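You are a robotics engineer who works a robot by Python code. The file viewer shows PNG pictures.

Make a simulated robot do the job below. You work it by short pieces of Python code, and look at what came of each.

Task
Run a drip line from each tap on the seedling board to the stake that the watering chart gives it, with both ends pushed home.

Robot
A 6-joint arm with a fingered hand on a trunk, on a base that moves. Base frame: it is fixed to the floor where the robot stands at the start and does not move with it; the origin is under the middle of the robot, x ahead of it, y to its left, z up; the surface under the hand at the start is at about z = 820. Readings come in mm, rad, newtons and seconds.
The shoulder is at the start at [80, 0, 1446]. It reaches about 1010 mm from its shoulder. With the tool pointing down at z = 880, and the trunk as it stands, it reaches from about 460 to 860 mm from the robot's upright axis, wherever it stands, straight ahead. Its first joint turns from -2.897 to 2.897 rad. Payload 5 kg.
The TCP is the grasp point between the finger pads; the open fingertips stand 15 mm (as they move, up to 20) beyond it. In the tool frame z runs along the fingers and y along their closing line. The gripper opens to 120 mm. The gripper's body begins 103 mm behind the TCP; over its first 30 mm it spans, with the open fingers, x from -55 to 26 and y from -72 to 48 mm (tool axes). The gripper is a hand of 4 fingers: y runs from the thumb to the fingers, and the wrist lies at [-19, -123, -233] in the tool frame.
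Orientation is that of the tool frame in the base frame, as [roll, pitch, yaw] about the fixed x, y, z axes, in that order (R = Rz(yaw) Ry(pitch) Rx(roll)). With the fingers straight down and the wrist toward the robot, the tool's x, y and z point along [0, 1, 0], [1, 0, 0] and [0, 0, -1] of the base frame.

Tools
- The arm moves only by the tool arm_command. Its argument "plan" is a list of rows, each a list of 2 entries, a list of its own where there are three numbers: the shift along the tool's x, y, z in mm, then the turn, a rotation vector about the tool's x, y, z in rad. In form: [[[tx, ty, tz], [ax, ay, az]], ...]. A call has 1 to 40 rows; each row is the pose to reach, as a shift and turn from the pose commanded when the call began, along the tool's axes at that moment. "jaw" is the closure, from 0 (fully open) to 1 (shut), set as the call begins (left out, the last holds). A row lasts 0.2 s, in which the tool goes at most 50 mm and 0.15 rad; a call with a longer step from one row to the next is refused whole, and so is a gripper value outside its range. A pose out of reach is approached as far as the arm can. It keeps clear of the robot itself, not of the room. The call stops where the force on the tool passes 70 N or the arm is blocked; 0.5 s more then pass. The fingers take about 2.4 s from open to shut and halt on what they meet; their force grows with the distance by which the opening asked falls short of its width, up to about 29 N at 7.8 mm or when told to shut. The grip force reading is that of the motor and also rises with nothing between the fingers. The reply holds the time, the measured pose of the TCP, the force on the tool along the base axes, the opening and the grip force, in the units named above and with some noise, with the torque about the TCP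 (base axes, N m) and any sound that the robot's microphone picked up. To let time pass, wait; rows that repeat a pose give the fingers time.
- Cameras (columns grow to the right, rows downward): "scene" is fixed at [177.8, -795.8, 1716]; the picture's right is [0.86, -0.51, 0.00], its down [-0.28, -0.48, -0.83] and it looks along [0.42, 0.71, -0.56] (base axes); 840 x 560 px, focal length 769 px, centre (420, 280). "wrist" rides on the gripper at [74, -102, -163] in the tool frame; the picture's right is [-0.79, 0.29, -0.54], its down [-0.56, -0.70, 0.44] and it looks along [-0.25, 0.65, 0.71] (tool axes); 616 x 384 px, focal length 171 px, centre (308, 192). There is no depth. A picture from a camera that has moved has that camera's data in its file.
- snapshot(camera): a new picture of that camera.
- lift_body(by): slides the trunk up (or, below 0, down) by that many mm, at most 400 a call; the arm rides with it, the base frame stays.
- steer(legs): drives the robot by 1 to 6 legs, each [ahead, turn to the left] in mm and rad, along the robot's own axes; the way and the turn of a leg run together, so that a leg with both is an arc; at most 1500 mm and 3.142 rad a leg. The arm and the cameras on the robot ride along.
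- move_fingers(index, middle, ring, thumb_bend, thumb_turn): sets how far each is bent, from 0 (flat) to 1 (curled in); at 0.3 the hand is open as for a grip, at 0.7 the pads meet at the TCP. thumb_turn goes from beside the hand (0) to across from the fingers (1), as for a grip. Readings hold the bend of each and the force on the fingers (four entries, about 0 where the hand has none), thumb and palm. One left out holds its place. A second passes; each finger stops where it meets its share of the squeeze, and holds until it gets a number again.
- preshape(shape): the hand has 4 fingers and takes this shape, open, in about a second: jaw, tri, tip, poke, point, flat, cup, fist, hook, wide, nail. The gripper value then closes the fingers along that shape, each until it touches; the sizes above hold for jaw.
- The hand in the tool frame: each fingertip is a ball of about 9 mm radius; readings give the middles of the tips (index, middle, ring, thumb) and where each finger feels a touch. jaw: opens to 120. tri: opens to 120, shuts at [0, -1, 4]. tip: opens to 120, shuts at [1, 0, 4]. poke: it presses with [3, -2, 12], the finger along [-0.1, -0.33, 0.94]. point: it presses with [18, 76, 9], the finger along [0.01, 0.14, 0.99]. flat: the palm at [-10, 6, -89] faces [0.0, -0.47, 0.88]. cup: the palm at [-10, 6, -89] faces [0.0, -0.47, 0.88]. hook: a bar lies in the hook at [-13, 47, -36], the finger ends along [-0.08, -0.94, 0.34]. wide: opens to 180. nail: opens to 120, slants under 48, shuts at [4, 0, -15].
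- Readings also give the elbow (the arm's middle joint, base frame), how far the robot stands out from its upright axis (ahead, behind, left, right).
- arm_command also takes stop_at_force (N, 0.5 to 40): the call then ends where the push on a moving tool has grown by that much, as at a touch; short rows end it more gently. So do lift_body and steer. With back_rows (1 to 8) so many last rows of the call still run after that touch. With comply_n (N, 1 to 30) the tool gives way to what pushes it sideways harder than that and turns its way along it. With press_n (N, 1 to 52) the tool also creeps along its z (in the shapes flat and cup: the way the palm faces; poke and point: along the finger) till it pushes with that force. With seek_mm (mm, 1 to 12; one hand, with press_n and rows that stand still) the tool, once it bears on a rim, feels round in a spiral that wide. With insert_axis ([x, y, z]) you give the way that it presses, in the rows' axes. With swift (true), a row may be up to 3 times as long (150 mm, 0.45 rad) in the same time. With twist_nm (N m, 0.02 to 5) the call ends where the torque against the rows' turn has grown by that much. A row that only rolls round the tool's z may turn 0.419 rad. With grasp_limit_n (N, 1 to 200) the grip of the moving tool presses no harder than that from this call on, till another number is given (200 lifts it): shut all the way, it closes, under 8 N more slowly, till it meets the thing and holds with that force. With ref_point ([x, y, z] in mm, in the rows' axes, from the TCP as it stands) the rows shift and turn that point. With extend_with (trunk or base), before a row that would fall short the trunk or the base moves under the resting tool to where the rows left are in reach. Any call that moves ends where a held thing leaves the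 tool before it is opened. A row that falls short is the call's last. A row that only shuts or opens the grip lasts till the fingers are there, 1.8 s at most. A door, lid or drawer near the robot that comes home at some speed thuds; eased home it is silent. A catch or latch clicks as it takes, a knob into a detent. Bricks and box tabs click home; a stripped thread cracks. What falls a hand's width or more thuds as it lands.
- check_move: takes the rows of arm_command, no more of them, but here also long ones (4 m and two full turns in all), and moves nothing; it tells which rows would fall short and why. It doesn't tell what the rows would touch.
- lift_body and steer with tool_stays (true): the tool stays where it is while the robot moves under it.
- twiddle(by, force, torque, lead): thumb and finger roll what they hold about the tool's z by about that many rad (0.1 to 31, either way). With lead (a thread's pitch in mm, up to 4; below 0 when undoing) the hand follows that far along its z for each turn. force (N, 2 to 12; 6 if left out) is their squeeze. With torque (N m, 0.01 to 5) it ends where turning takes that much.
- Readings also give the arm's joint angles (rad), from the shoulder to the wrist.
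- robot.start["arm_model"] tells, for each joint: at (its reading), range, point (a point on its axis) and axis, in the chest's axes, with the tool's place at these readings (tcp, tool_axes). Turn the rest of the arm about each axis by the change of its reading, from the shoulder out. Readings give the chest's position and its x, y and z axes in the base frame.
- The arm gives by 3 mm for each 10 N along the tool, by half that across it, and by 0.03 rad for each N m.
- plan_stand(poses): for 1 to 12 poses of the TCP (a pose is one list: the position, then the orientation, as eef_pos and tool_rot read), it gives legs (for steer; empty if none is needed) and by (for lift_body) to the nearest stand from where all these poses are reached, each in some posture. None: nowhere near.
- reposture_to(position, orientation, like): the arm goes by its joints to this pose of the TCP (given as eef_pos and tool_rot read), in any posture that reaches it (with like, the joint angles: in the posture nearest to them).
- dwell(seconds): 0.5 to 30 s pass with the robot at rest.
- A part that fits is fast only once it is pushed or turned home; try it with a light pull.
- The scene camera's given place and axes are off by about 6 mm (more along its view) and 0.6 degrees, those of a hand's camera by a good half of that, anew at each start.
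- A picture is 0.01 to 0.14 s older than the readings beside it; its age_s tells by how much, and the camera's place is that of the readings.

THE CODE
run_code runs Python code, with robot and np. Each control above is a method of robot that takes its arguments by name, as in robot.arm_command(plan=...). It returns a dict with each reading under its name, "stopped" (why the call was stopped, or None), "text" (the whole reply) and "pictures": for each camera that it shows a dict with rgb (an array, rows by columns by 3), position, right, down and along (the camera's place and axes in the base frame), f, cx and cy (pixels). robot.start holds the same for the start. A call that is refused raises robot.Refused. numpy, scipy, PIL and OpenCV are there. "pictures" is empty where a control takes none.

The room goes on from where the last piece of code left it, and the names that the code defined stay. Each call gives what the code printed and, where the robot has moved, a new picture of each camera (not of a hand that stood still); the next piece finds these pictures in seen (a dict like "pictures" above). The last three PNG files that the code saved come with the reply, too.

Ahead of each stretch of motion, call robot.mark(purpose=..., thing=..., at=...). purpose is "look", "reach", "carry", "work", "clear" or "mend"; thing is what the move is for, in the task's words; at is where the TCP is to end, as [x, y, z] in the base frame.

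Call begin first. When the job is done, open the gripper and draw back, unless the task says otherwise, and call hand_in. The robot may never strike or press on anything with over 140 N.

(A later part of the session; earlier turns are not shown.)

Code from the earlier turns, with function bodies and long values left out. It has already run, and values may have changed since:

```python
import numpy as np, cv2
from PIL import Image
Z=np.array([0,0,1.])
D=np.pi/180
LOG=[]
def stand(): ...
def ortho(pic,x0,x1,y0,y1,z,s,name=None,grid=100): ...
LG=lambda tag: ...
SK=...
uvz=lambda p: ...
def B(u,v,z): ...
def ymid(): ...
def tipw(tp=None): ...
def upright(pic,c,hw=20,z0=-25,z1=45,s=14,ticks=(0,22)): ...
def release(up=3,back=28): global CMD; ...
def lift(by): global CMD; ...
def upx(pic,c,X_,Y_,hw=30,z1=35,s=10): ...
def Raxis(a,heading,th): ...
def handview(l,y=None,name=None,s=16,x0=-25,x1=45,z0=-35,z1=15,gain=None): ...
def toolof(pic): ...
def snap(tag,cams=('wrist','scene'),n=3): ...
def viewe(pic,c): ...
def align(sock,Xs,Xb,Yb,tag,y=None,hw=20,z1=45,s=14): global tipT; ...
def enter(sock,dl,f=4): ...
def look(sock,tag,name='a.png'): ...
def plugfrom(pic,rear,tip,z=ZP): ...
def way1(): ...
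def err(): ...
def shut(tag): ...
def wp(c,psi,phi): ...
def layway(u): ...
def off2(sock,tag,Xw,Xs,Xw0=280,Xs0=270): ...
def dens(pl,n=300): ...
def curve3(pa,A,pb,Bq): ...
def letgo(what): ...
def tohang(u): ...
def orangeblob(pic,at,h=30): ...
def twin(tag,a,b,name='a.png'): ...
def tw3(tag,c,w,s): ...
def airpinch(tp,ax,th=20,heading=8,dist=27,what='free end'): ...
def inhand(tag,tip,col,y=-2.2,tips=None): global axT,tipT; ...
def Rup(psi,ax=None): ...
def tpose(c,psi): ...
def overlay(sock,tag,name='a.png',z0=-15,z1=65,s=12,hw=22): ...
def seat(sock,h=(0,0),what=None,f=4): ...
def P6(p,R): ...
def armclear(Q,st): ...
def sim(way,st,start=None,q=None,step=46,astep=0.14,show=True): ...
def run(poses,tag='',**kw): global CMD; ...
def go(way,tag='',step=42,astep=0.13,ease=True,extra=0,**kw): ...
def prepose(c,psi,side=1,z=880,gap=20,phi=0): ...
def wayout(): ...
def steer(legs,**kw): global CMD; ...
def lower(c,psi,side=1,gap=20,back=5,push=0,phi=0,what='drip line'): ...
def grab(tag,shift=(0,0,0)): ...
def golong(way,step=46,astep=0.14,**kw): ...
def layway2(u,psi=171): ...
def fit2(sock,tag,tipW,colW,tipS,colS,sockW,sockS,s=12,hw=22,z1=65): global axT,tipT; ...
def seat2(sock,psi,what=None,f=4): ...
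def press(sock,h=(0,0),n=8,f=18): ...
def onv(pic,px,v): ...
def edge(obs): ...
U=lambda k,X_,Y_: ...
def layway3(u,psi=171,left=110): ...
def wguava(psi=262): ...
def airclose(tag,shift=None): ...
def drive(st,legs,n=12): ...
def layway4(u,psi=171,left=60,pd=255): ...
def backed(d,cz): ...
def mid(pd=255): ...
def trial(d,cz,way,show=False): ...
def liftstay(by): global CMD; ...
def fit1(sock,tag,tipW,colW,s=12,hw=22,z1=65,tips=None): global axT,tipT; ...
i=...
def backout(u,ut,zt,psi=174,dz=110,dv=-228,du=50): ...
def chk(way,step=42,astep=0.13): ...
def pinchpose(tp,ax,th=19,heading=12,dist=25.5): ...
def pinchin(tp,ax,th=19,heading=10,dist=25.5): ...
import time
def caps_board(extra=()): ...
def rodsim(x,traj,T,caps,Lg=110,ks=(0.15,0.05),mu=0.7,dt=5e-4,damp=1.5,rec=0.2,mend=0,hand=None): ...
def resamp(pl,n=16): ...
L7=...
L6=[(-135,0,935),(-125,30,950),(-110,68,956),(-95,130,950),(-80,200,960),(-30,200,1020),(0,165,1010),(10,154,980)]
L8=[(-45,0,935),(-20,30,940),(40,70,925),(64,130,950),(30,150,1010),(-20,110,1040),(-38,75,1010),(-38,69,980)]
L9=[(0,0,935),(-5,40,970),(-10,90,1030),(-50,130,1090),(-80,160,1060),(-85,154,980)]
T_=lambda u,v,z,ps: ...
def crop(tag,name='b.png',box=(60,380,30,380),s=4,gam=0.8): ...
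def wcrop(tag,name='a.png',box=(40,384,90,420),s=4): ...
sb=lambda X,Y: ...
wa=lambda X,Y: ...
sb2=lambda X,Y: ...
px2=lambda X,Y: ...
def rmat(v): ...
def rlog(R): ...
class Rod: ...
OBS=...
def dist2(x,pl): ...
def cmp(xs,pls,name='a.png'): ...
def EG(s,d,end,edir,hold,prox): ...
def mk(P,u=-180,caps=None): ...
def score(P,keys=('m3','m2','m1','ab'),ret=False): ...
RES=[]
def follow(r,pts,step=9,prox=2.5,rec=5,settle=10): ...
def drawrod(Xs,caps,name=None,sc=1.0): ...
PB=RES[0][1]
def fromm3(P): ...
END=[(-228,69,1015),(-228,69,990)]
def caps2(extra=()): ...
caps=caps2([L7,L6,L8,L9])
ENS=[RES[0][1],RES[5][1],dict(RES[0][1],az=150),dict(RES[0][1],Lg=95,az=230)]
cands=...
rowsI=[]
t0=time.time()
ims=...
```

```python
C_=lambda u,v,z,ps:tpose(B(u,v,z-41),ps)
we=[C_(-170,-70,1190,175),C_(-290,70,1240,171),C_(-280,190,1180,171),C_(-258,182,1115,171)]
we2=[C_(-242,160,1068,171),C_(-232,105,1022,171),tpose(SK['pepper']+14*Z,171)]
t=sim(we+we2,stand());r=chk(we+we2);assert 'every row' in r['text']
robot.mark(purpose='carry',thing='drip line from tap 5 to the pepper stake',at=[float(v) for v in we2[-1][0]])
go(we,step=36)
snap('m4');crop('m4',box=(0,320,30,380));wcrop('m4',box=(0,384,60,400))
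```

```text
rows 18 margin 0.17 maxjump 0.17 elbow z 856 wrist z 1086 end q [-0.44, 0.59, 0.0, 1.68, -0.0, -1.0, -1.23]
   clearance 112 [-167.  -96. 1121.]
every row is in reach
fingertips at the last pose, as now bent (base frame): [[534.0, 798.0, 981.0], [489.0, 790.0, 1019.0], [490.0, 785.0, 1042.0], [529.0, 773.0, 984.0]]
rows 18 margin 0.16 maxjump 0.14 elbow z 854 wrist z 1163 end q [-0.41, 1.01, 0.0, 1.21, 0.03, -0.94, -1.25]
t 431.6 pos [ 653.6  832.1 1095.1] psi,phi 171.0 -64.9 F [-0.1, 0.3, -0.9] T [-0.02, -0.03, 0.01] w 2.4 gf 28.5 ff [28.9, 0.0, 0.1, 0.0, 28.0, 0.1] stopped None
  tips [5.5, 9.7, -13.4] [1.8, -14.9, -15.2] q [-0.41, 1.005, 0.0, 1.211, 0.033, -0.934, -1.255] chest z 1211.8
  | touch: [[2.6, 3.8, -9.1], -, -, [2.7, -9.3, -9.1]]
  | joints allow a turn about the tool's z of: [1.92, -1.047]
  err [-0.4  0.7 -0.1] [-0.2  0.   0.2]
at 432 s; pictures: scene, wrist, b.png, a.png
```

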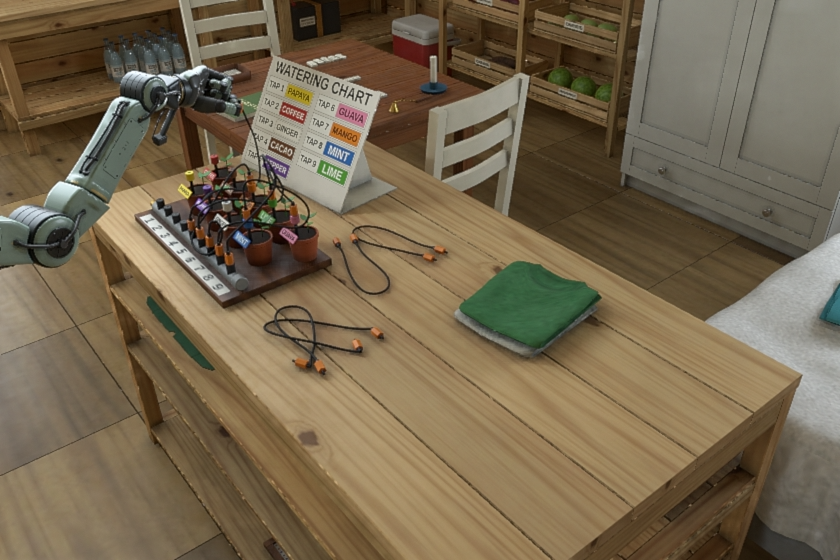

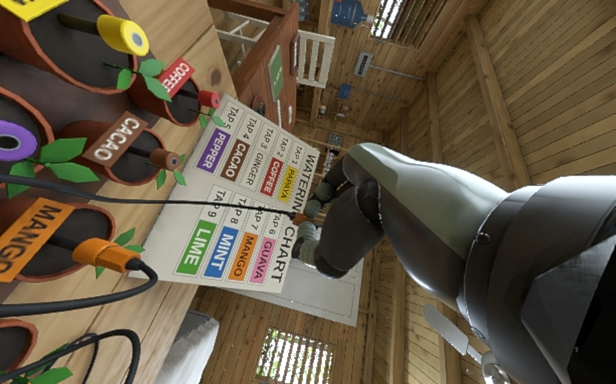

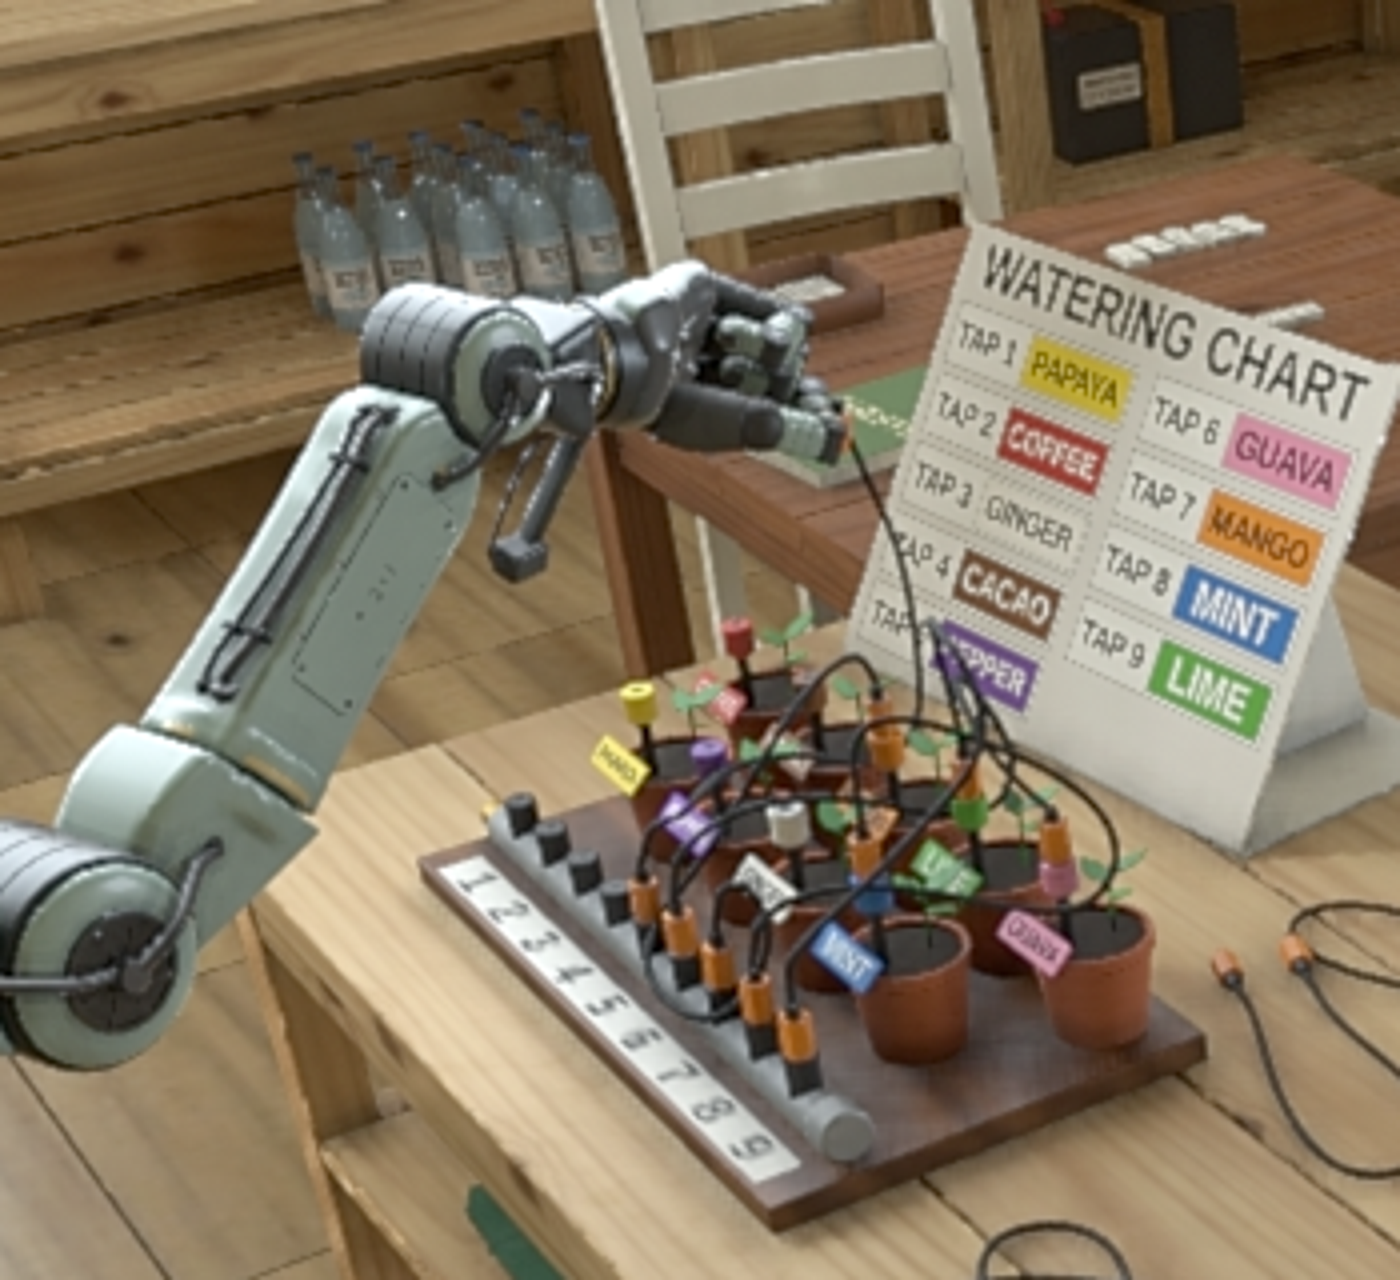

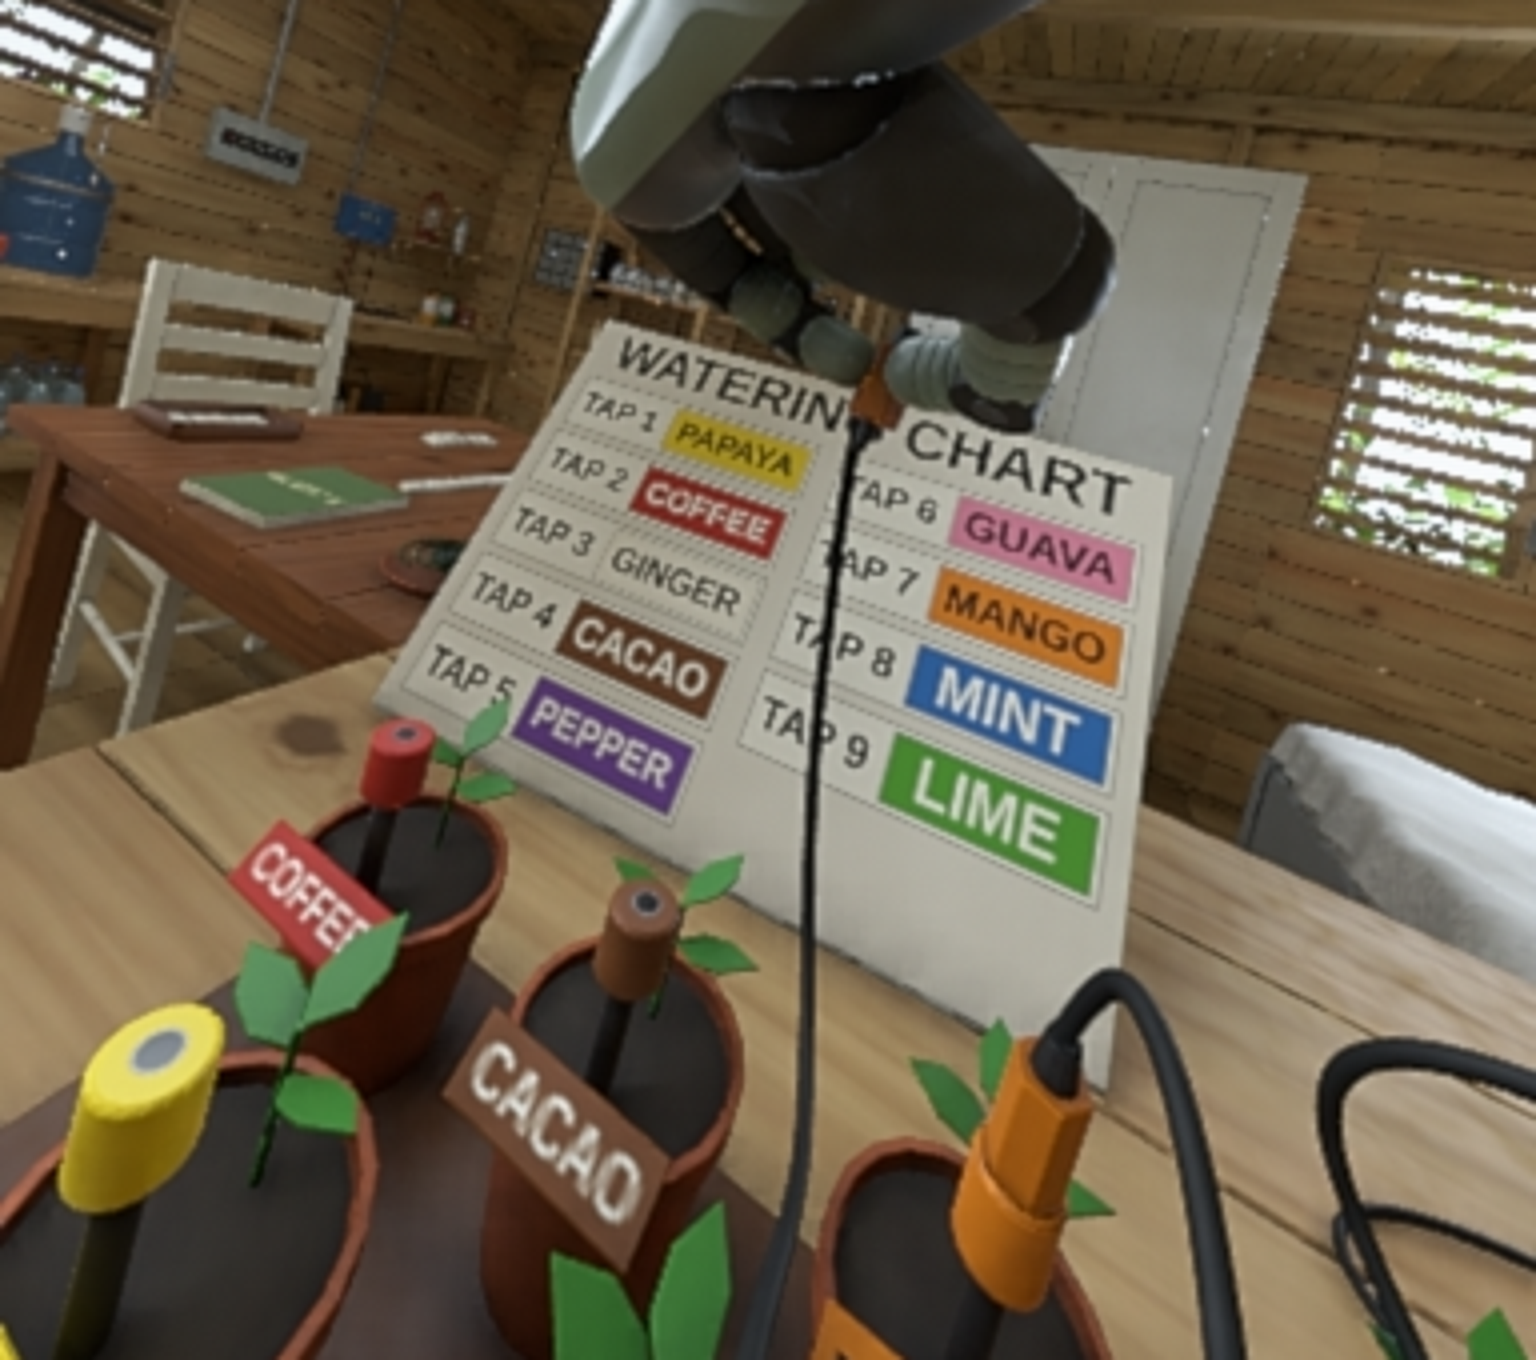

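```python
ims=[handview(LG(t),y=-3,s=10) for t in ('hg5d','m1','m3','m4')]
Image.fromarray(np.vstack([np.hstack(ims[:2]),np.hstack(ims[2:])])).save('a.png')
ims=[]
for t in ('abpep2','m1','m3','m4'):
    l=LG(t);c=l['pos']+l['R']@[4,-3,-15];im=upright(l['pics']['scene'],c,hw=35,z0=-45,z1=35,s=8,ticks=(0,)).astype(float)
    ims.append((255*(im/220).clip(0,1)**0.65).astype(np.uint8))
Image.fromarray(np.vstack([np.hstack(ims[:2]),np.hstack(ims[2:])])).save('b.png')
```

```text
at 432 s; pictures: a.png, b.png
```

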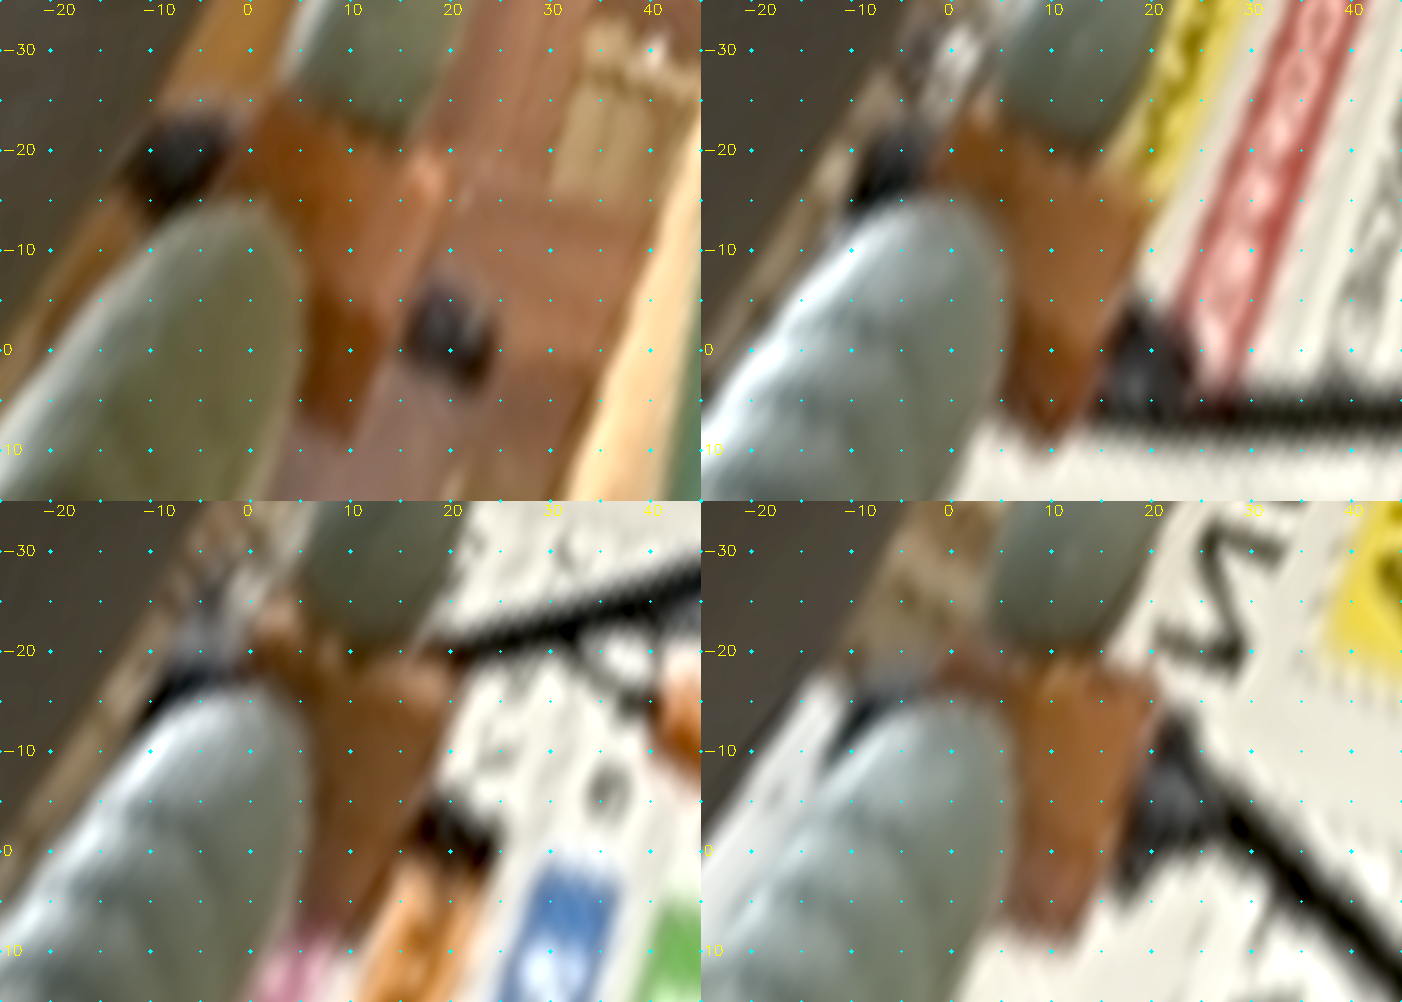

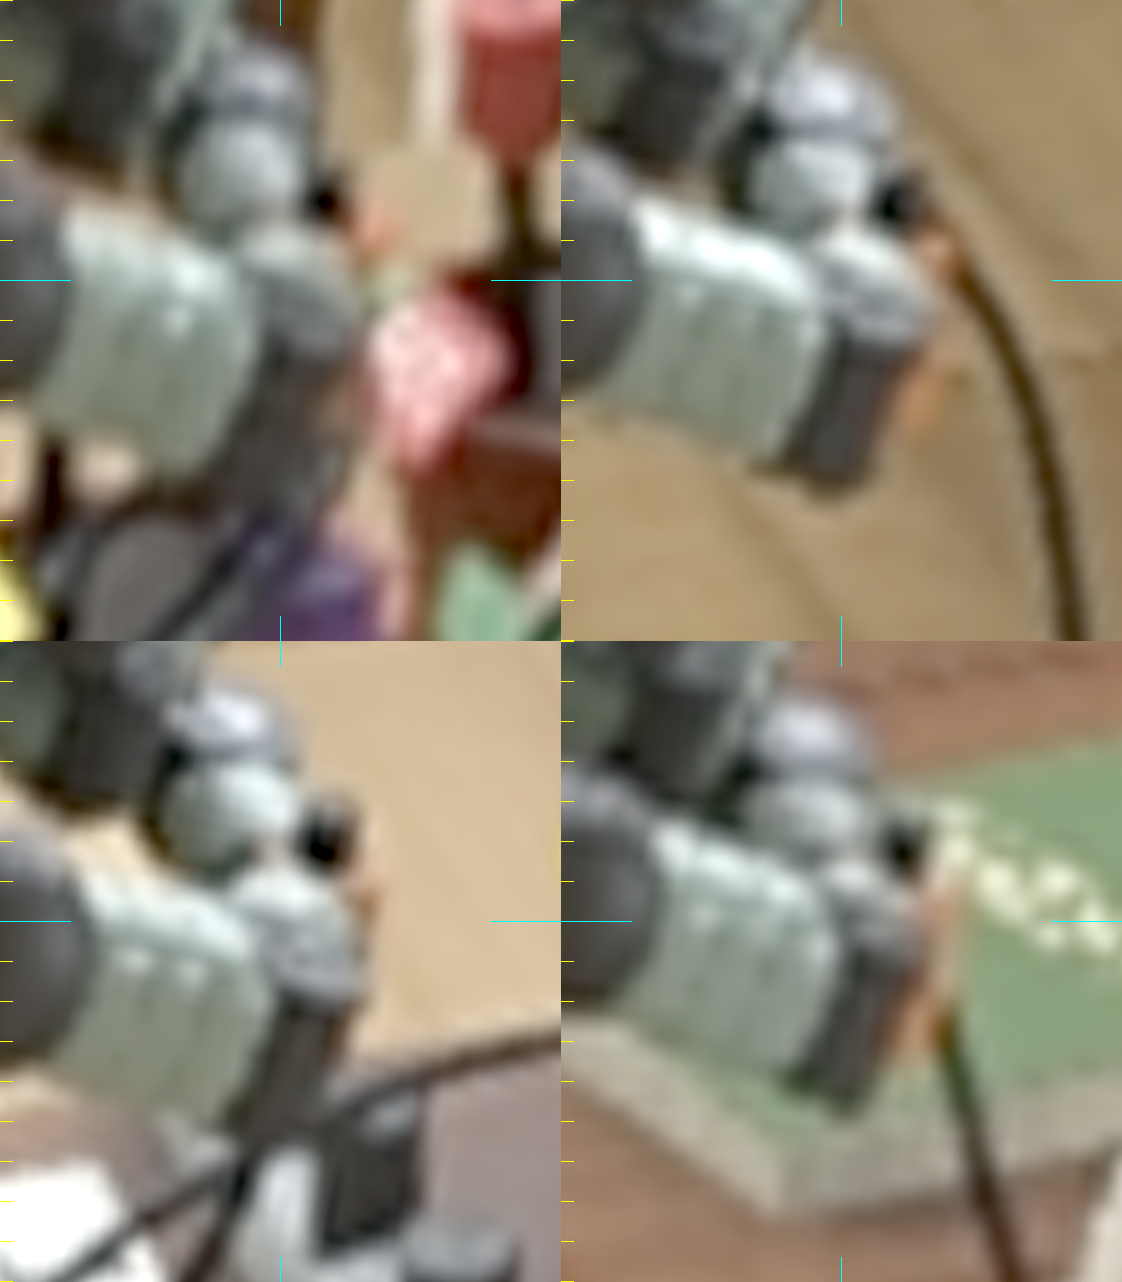

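```python
tipT=np.array([26.5,-3.5,-5.0]);axT=np.array([np.cos(9*D),-0.05,np.sin(9*D)]);axT/=np.linalg.norm(axT)
we2=[C_(-243,162,1068,171),C_(-232,108,1022,171),tpose(SK['pepper']+14*Z,171)]
r=chk(we2);assert 'every row' in r['text']
go(we2,step=30)
snap('abpep3');overlay('pepper','abpep3');crop('abpep3',box=(100,320,100,340),s=5);wcrop('abpep3',name='c.png',box=(90,330,170,380),s=5)
```

```text
every row is in reach
fingertips at the last pose, as now bent (base frame): [[530.0, 796.0, 982.0], [477.0, 792.0, 1006.0], [471.0, 789.0, 1029.0], [525.0, 773.0, 984.0]]
rows 8 margin 0.87 maxjump 0.11 elbow z 871 wrist z 1034 end q [-0.48, 0.49, 0.0, 1.69, -0.16, -0.71, -1.3]
t 433.6 pos [543.  786.3 983.3] psi,phi 170.9 -81.0 F [0.6, -0.1, 0.1] T [-0.02, 0.0, 0.02] w 2.4 gf 28.6 ff [28.9, 0.1, 0.0, 0.0, 28.1, 0.0] stopped None
  tips [5.5, 9.7, -13.4] [3.8, -15.7, -15.8] q [-0.482, 0.49, 0.0, 1.689, -0.162, -0.71, -1.3] chest z 1211.8
  | touch: [[3.7, 3.8, -9.2], -, -, [2.8, -9.4, -8.7]]
  | joints allow a turn about the tool's z of: [0.349, -2.793]
  err [ 0.8  1.  -0.8] [0.1 0.  0.1]
at 434 s; pictures: scene, wrist, a.png, b.png, c.png
```

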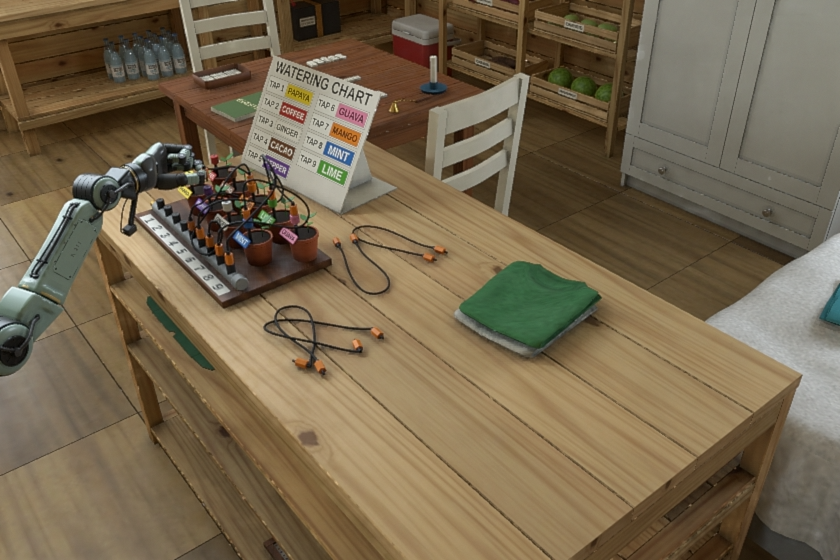

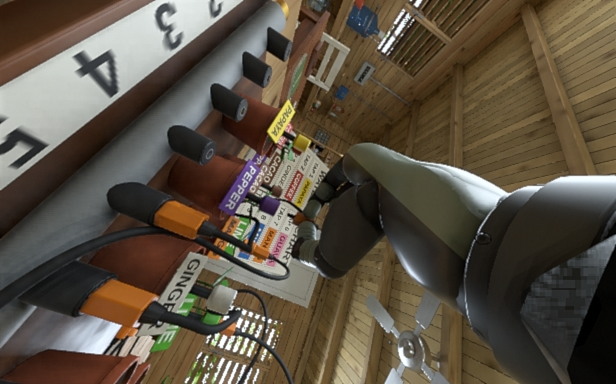

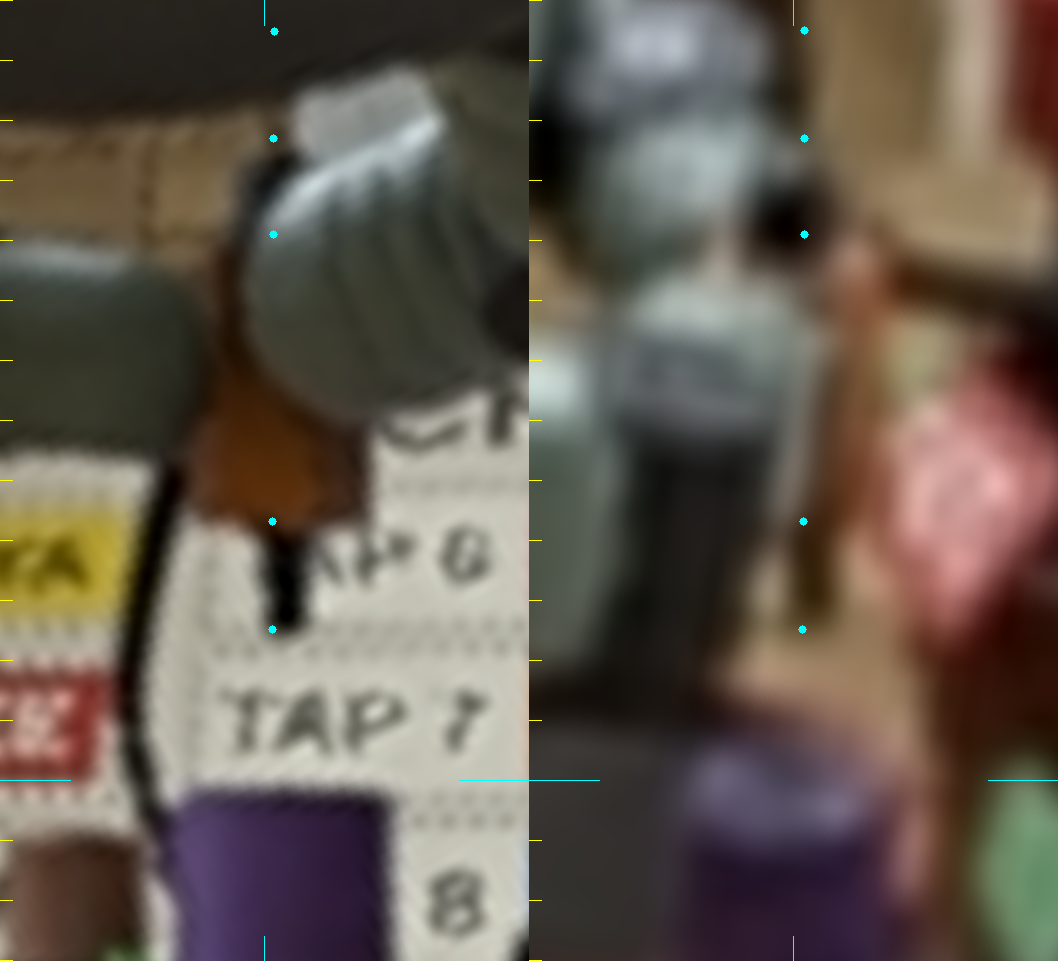

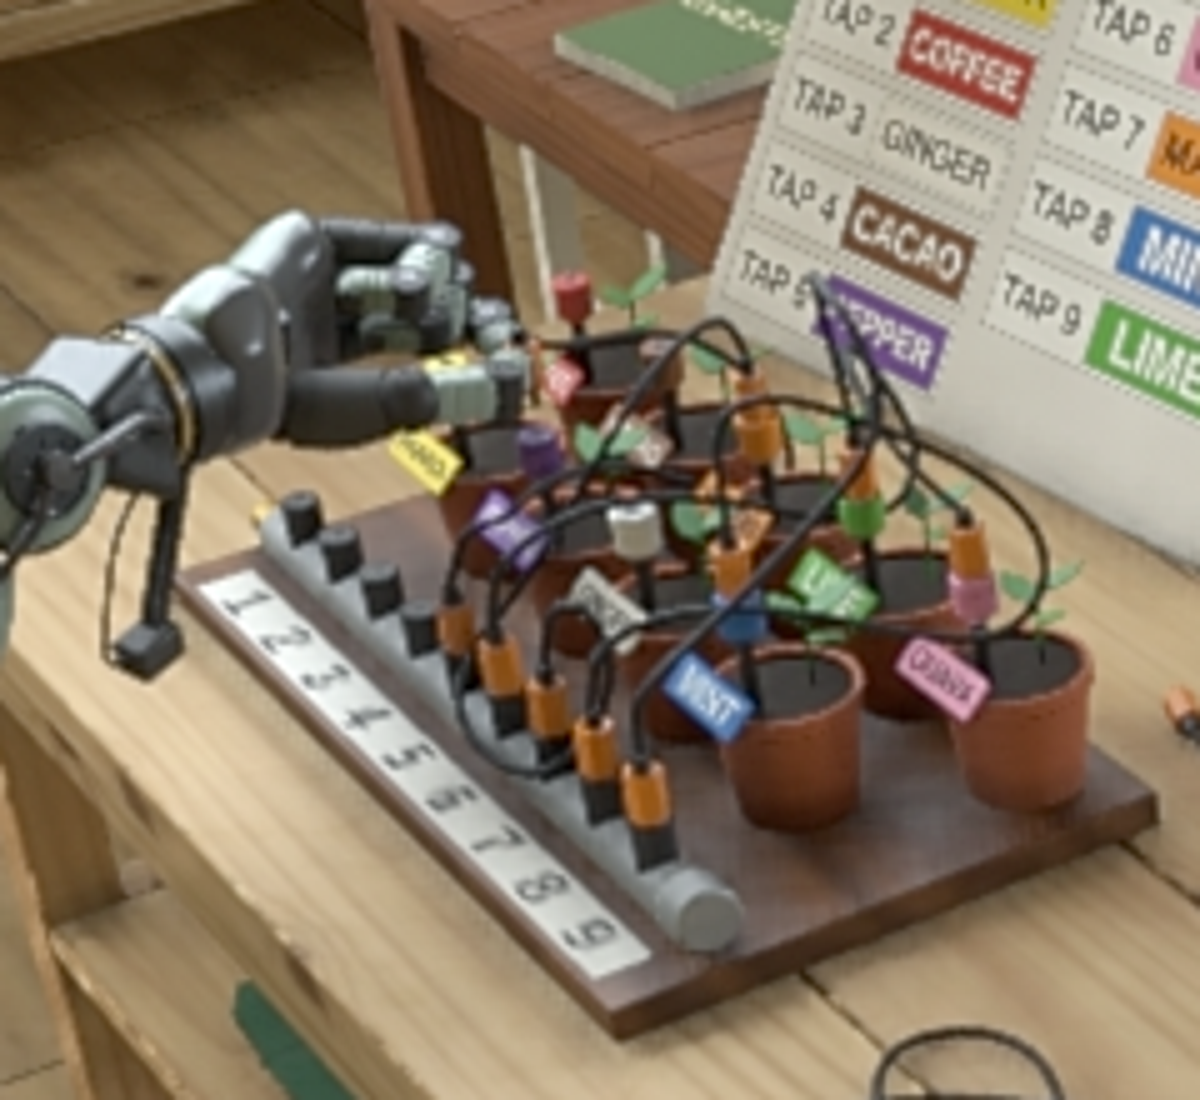

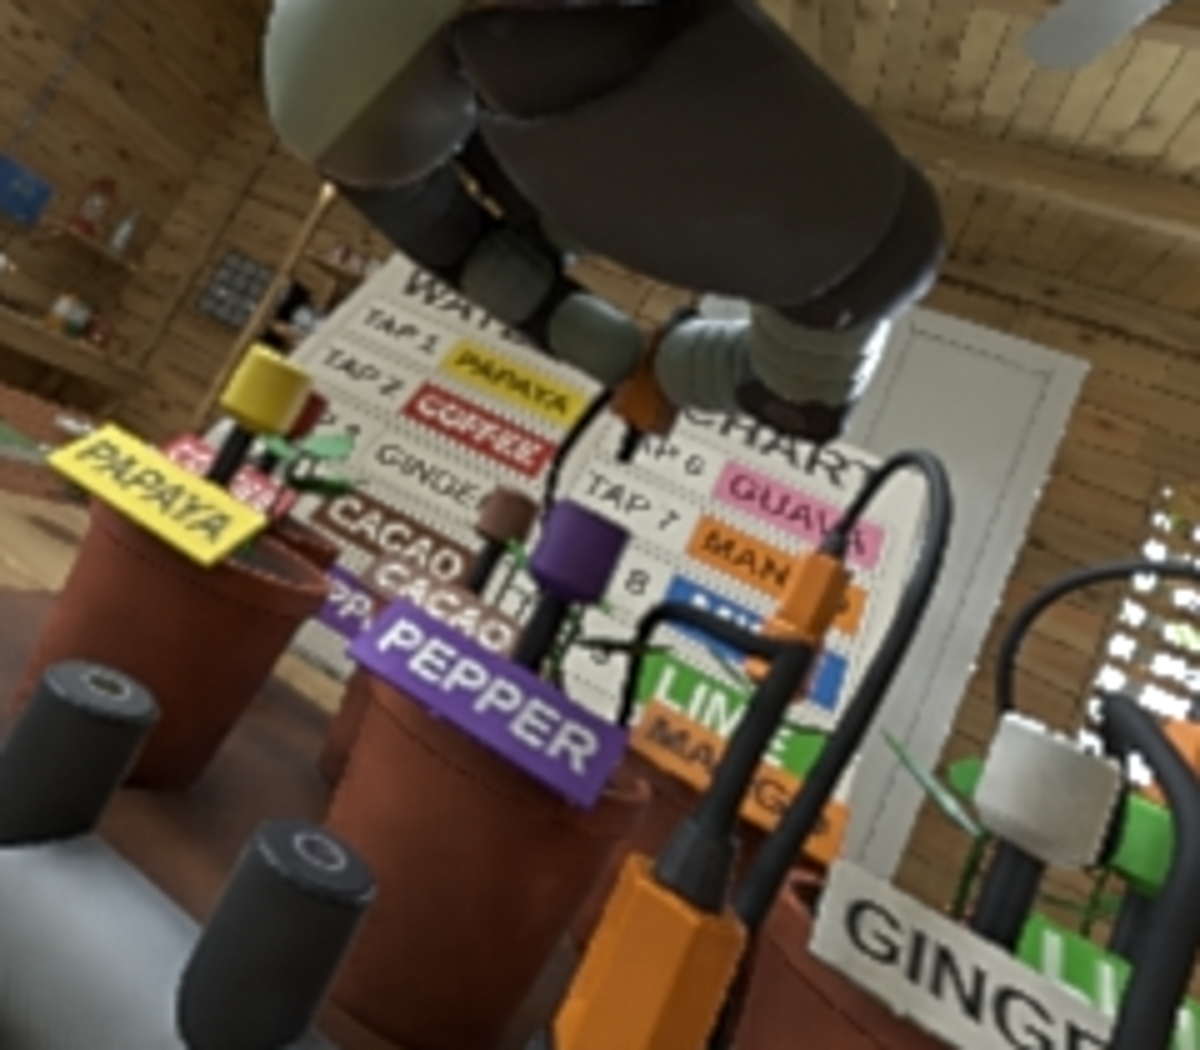

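```python
fit2('pepper','abpep3',(287,630),(274,235),808,789,282,787)
d=seat2('pepper',171,what='drip line into the pepper stake')
snap('inpep');overlay('pepper','inpep')
```

```text
tip off [ 1.9  0.3 12.5] lean 2.8 tipT [26.5 -2.6 -4. ] pitch 11.9 side -3.5
rows 8 margin 0.87 maxjump 0.02 elbow z 868 wrist z 1021 end q [-0.48, 0.48, 0.0, 1.67, -0.14, -0.71, -1.28]
t 435.6 pos [543.  784.1 968.9] psi,phi 171.2 -78.2 F [-2.0, -1.1, -0.3] T [0.0, 0.03, 0.01] w 2.3 gf 28.9 ff [30.0, 0.0, 0.0, 0.0, 30.1, 0.0] stopped stopped in row 8: the force on the tool changed by as much as was asked; the commanded pose now lies on the row's line, as far along as the tool got
  tips [5.5, 9.7, -13.4] [1.4, -14.7, -16.2] q [-0.473, 0.482, 0.0, 1.682, -0.126, -0.726, -1.29] chest z 1211.7
  | touch: [[1.5, 4.0, -8.9], -, -, [2.6, -9.1, -9.0]]
  | joints allow a turn about the tool's z of: [0.349, -2.793]
  | stopped in row 8: the force on the tool changed by as much as was asked; the commanded pose now lies on the row's line, as far along as the tool got
tip rel [ 0.7  0.  -0.9] axis [0.0, 0.0, -1.0]
at 436 s; pictures: scene, wrist, a.png
```

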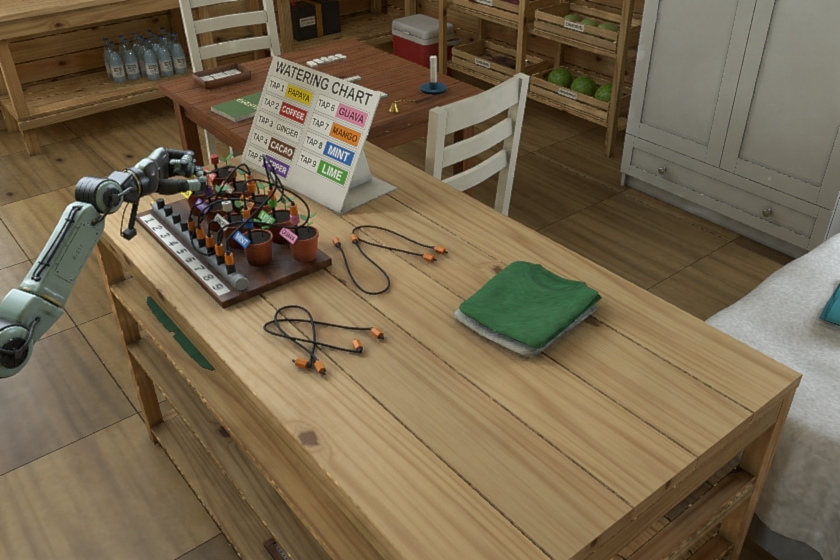

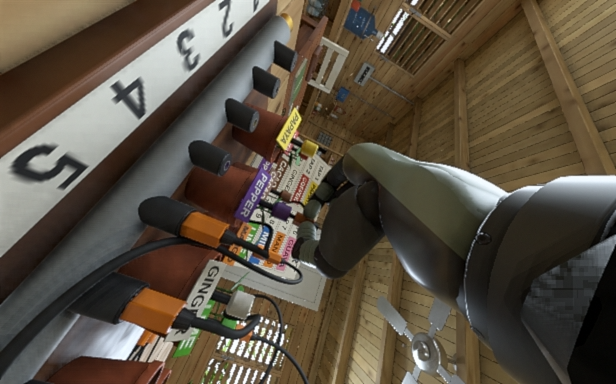

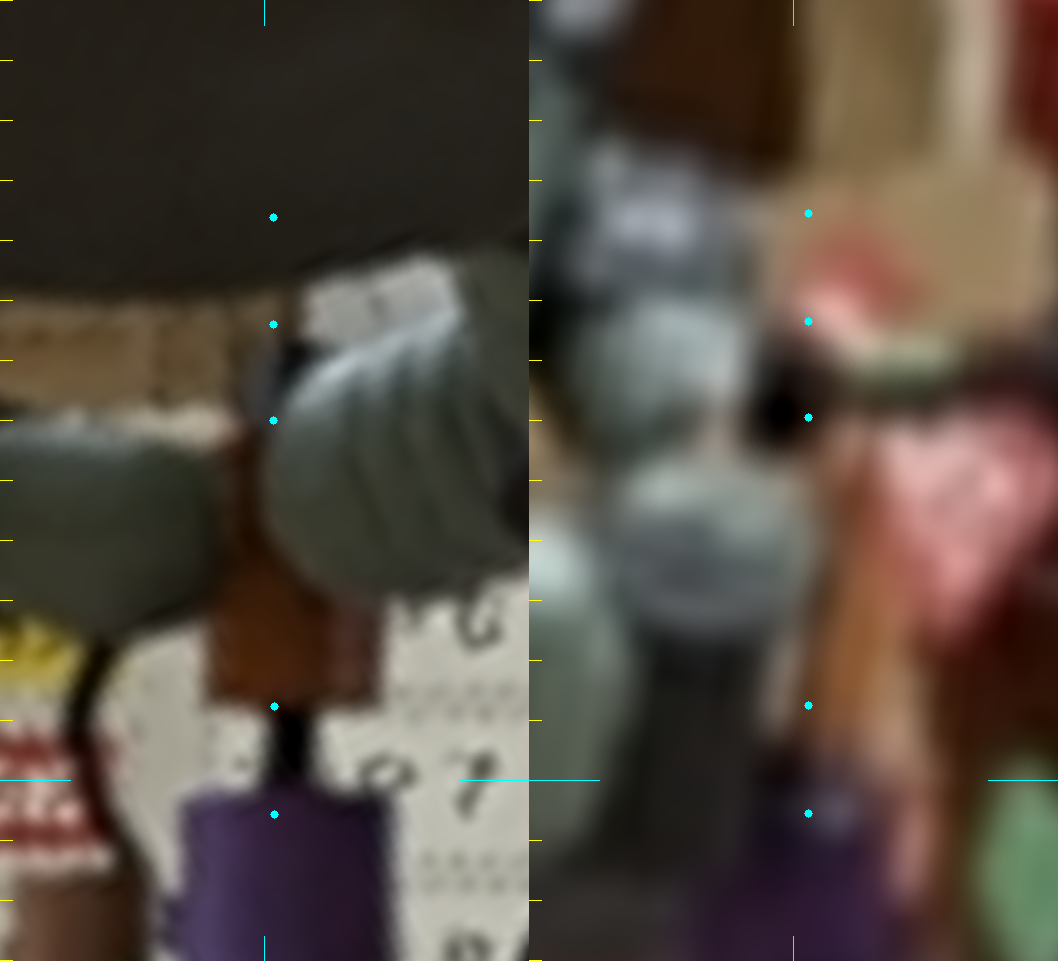

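```python
ok=press('pepper',h=(-0.4,-0.2))
snap('inpep2');overlay('pepper','inpep2')
```

```text
rows 8 margin 0.89 maxjump 0.00 elbow z 869 wrist z 1027 end q [-0.47, 0.48, 0.0, 1.68, -0.13, -0.72, -1.29]
t 437.5 pos [540.2 784.5 959.3] psi,phi 171.3 -78.8 F [0.7, 1.2, 17.4] T [0.0, 0.2, -0.01] w 1.8 gf 29.2 ff [29.8, 0.1, 0.0, 0.0, 27.1, 0.1] stopped None
  tips [5.5, 9.7, -13.4] [0.6, -15.0, -16.0] q [-0.473, 0.468, 0.0, 1.662, -0.133, -0.675, -1.279] chest z 1211.5
  | mean force: [-0.35, 0.41, 11.33]
  | touch: [[2.0, 4.5, -8.8], -, -, [3.2, -9.0, -9.1]]
  | joints allow a turn about the tool's z of: [0.349, -3.142]
  | heard: snap
tip rel [ -1.8   0.6 -10.6] SNAP
at 438 s; pictures: scene, wrist, a.png
```

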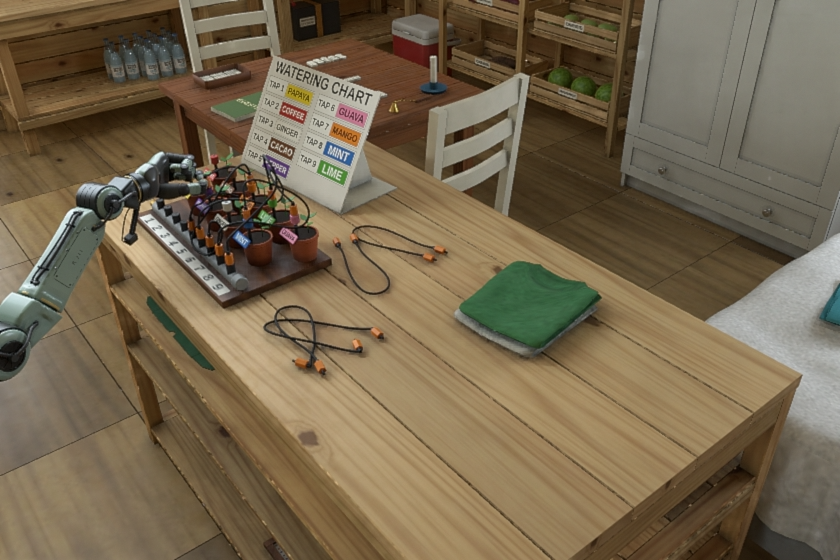

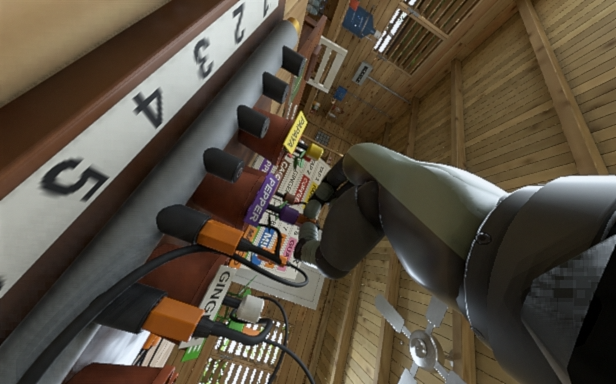

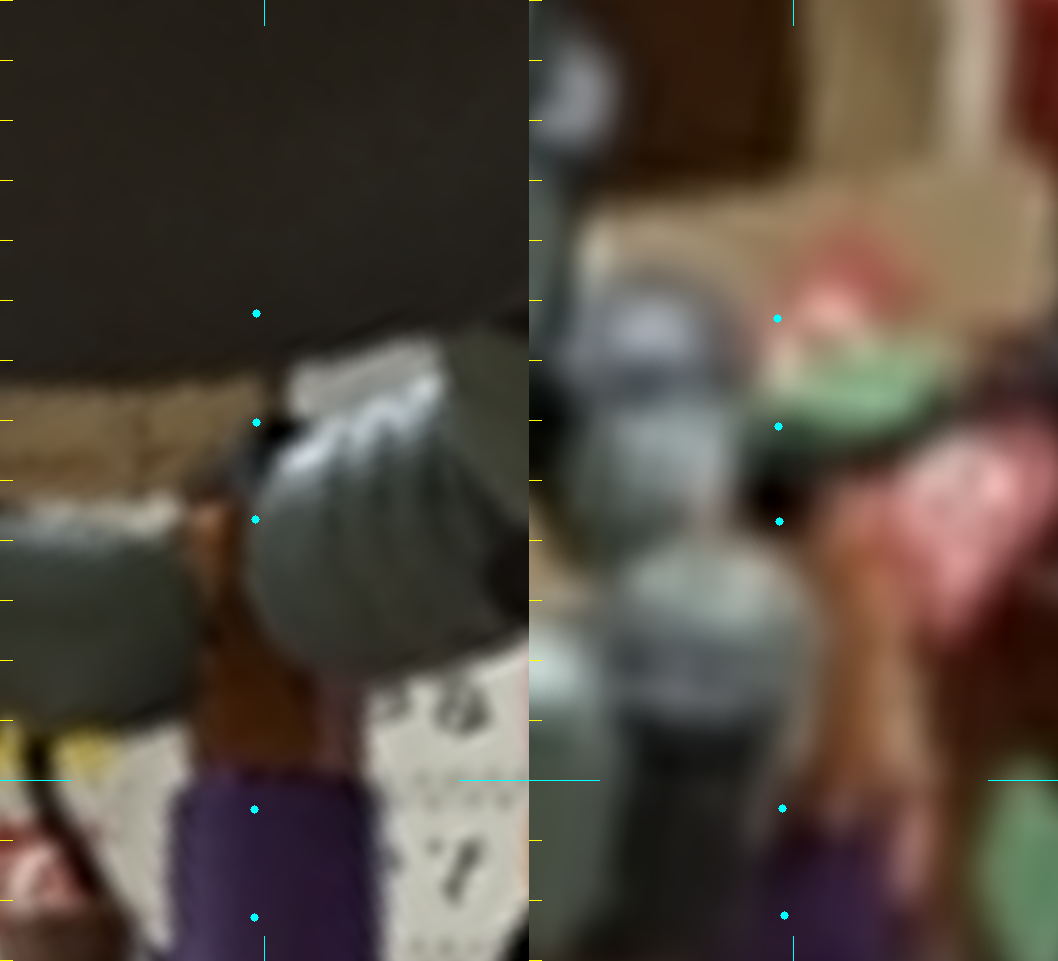

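```python
snap('S2',cams=('scene',),n=8)
ortho(LG('S2')['pics']['scene'],470,720,170,450,826,4.5,name='a.png',grid=20)
for t in ('lf6','pre5'):
    pass
i=[i for i,l in enumerate(LOG) if l['tag']=='pre5'][0]
ortho(LOG[i]['pics']['wrist'],470,720,170,450,826,4.5,name='b.png',grid=20)
ortho(LG('S1')['pics']['wrist'],470,720,170,450,826,4.5,name='c.png',grid=20)
```

```text
Traceback (most recent call last):
  File "code216", line 2, in <module>
    ortho(LG('S2')['pics']['scene'],470,720,170,450,826,4.5,name='a.png',grid=20)
          ~~^^^^^^
  File "code24", line 5, in <lambda>
    LG=lambda tag:[l for l in LOG if l['tag']==tag and 'wrist' in l['pics']][-1]
                  ~~~~~~~~~~~~~~~~~~~~~~~~~~~~~~~~~~~~~~~~~~~~~~~~~~~~~~~~~~^^^^
IndexError: list index out of range
at 438 s; pictures: none, as the robot has not moved
```

```python
snap('S2',n=8)
ortho(LG('S2')['pics']['scene'],470,720,170,450,826,4.5,name='a.png',grid=20)
i=[i for i,l in enumerate(LOG) if l['tag']=='pre5'][0]
ortho(LOG[i]['pics']['wrist'],470,720,170,450,826,4.5,name='b.png',grid=20)
ortho(LG('S1')['pics']['wrist'],470,720,170,450,826,4.5,name='c.png',grid=20)
```

```text
at 438 s; pictures: a.png, b.png, c.png
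```

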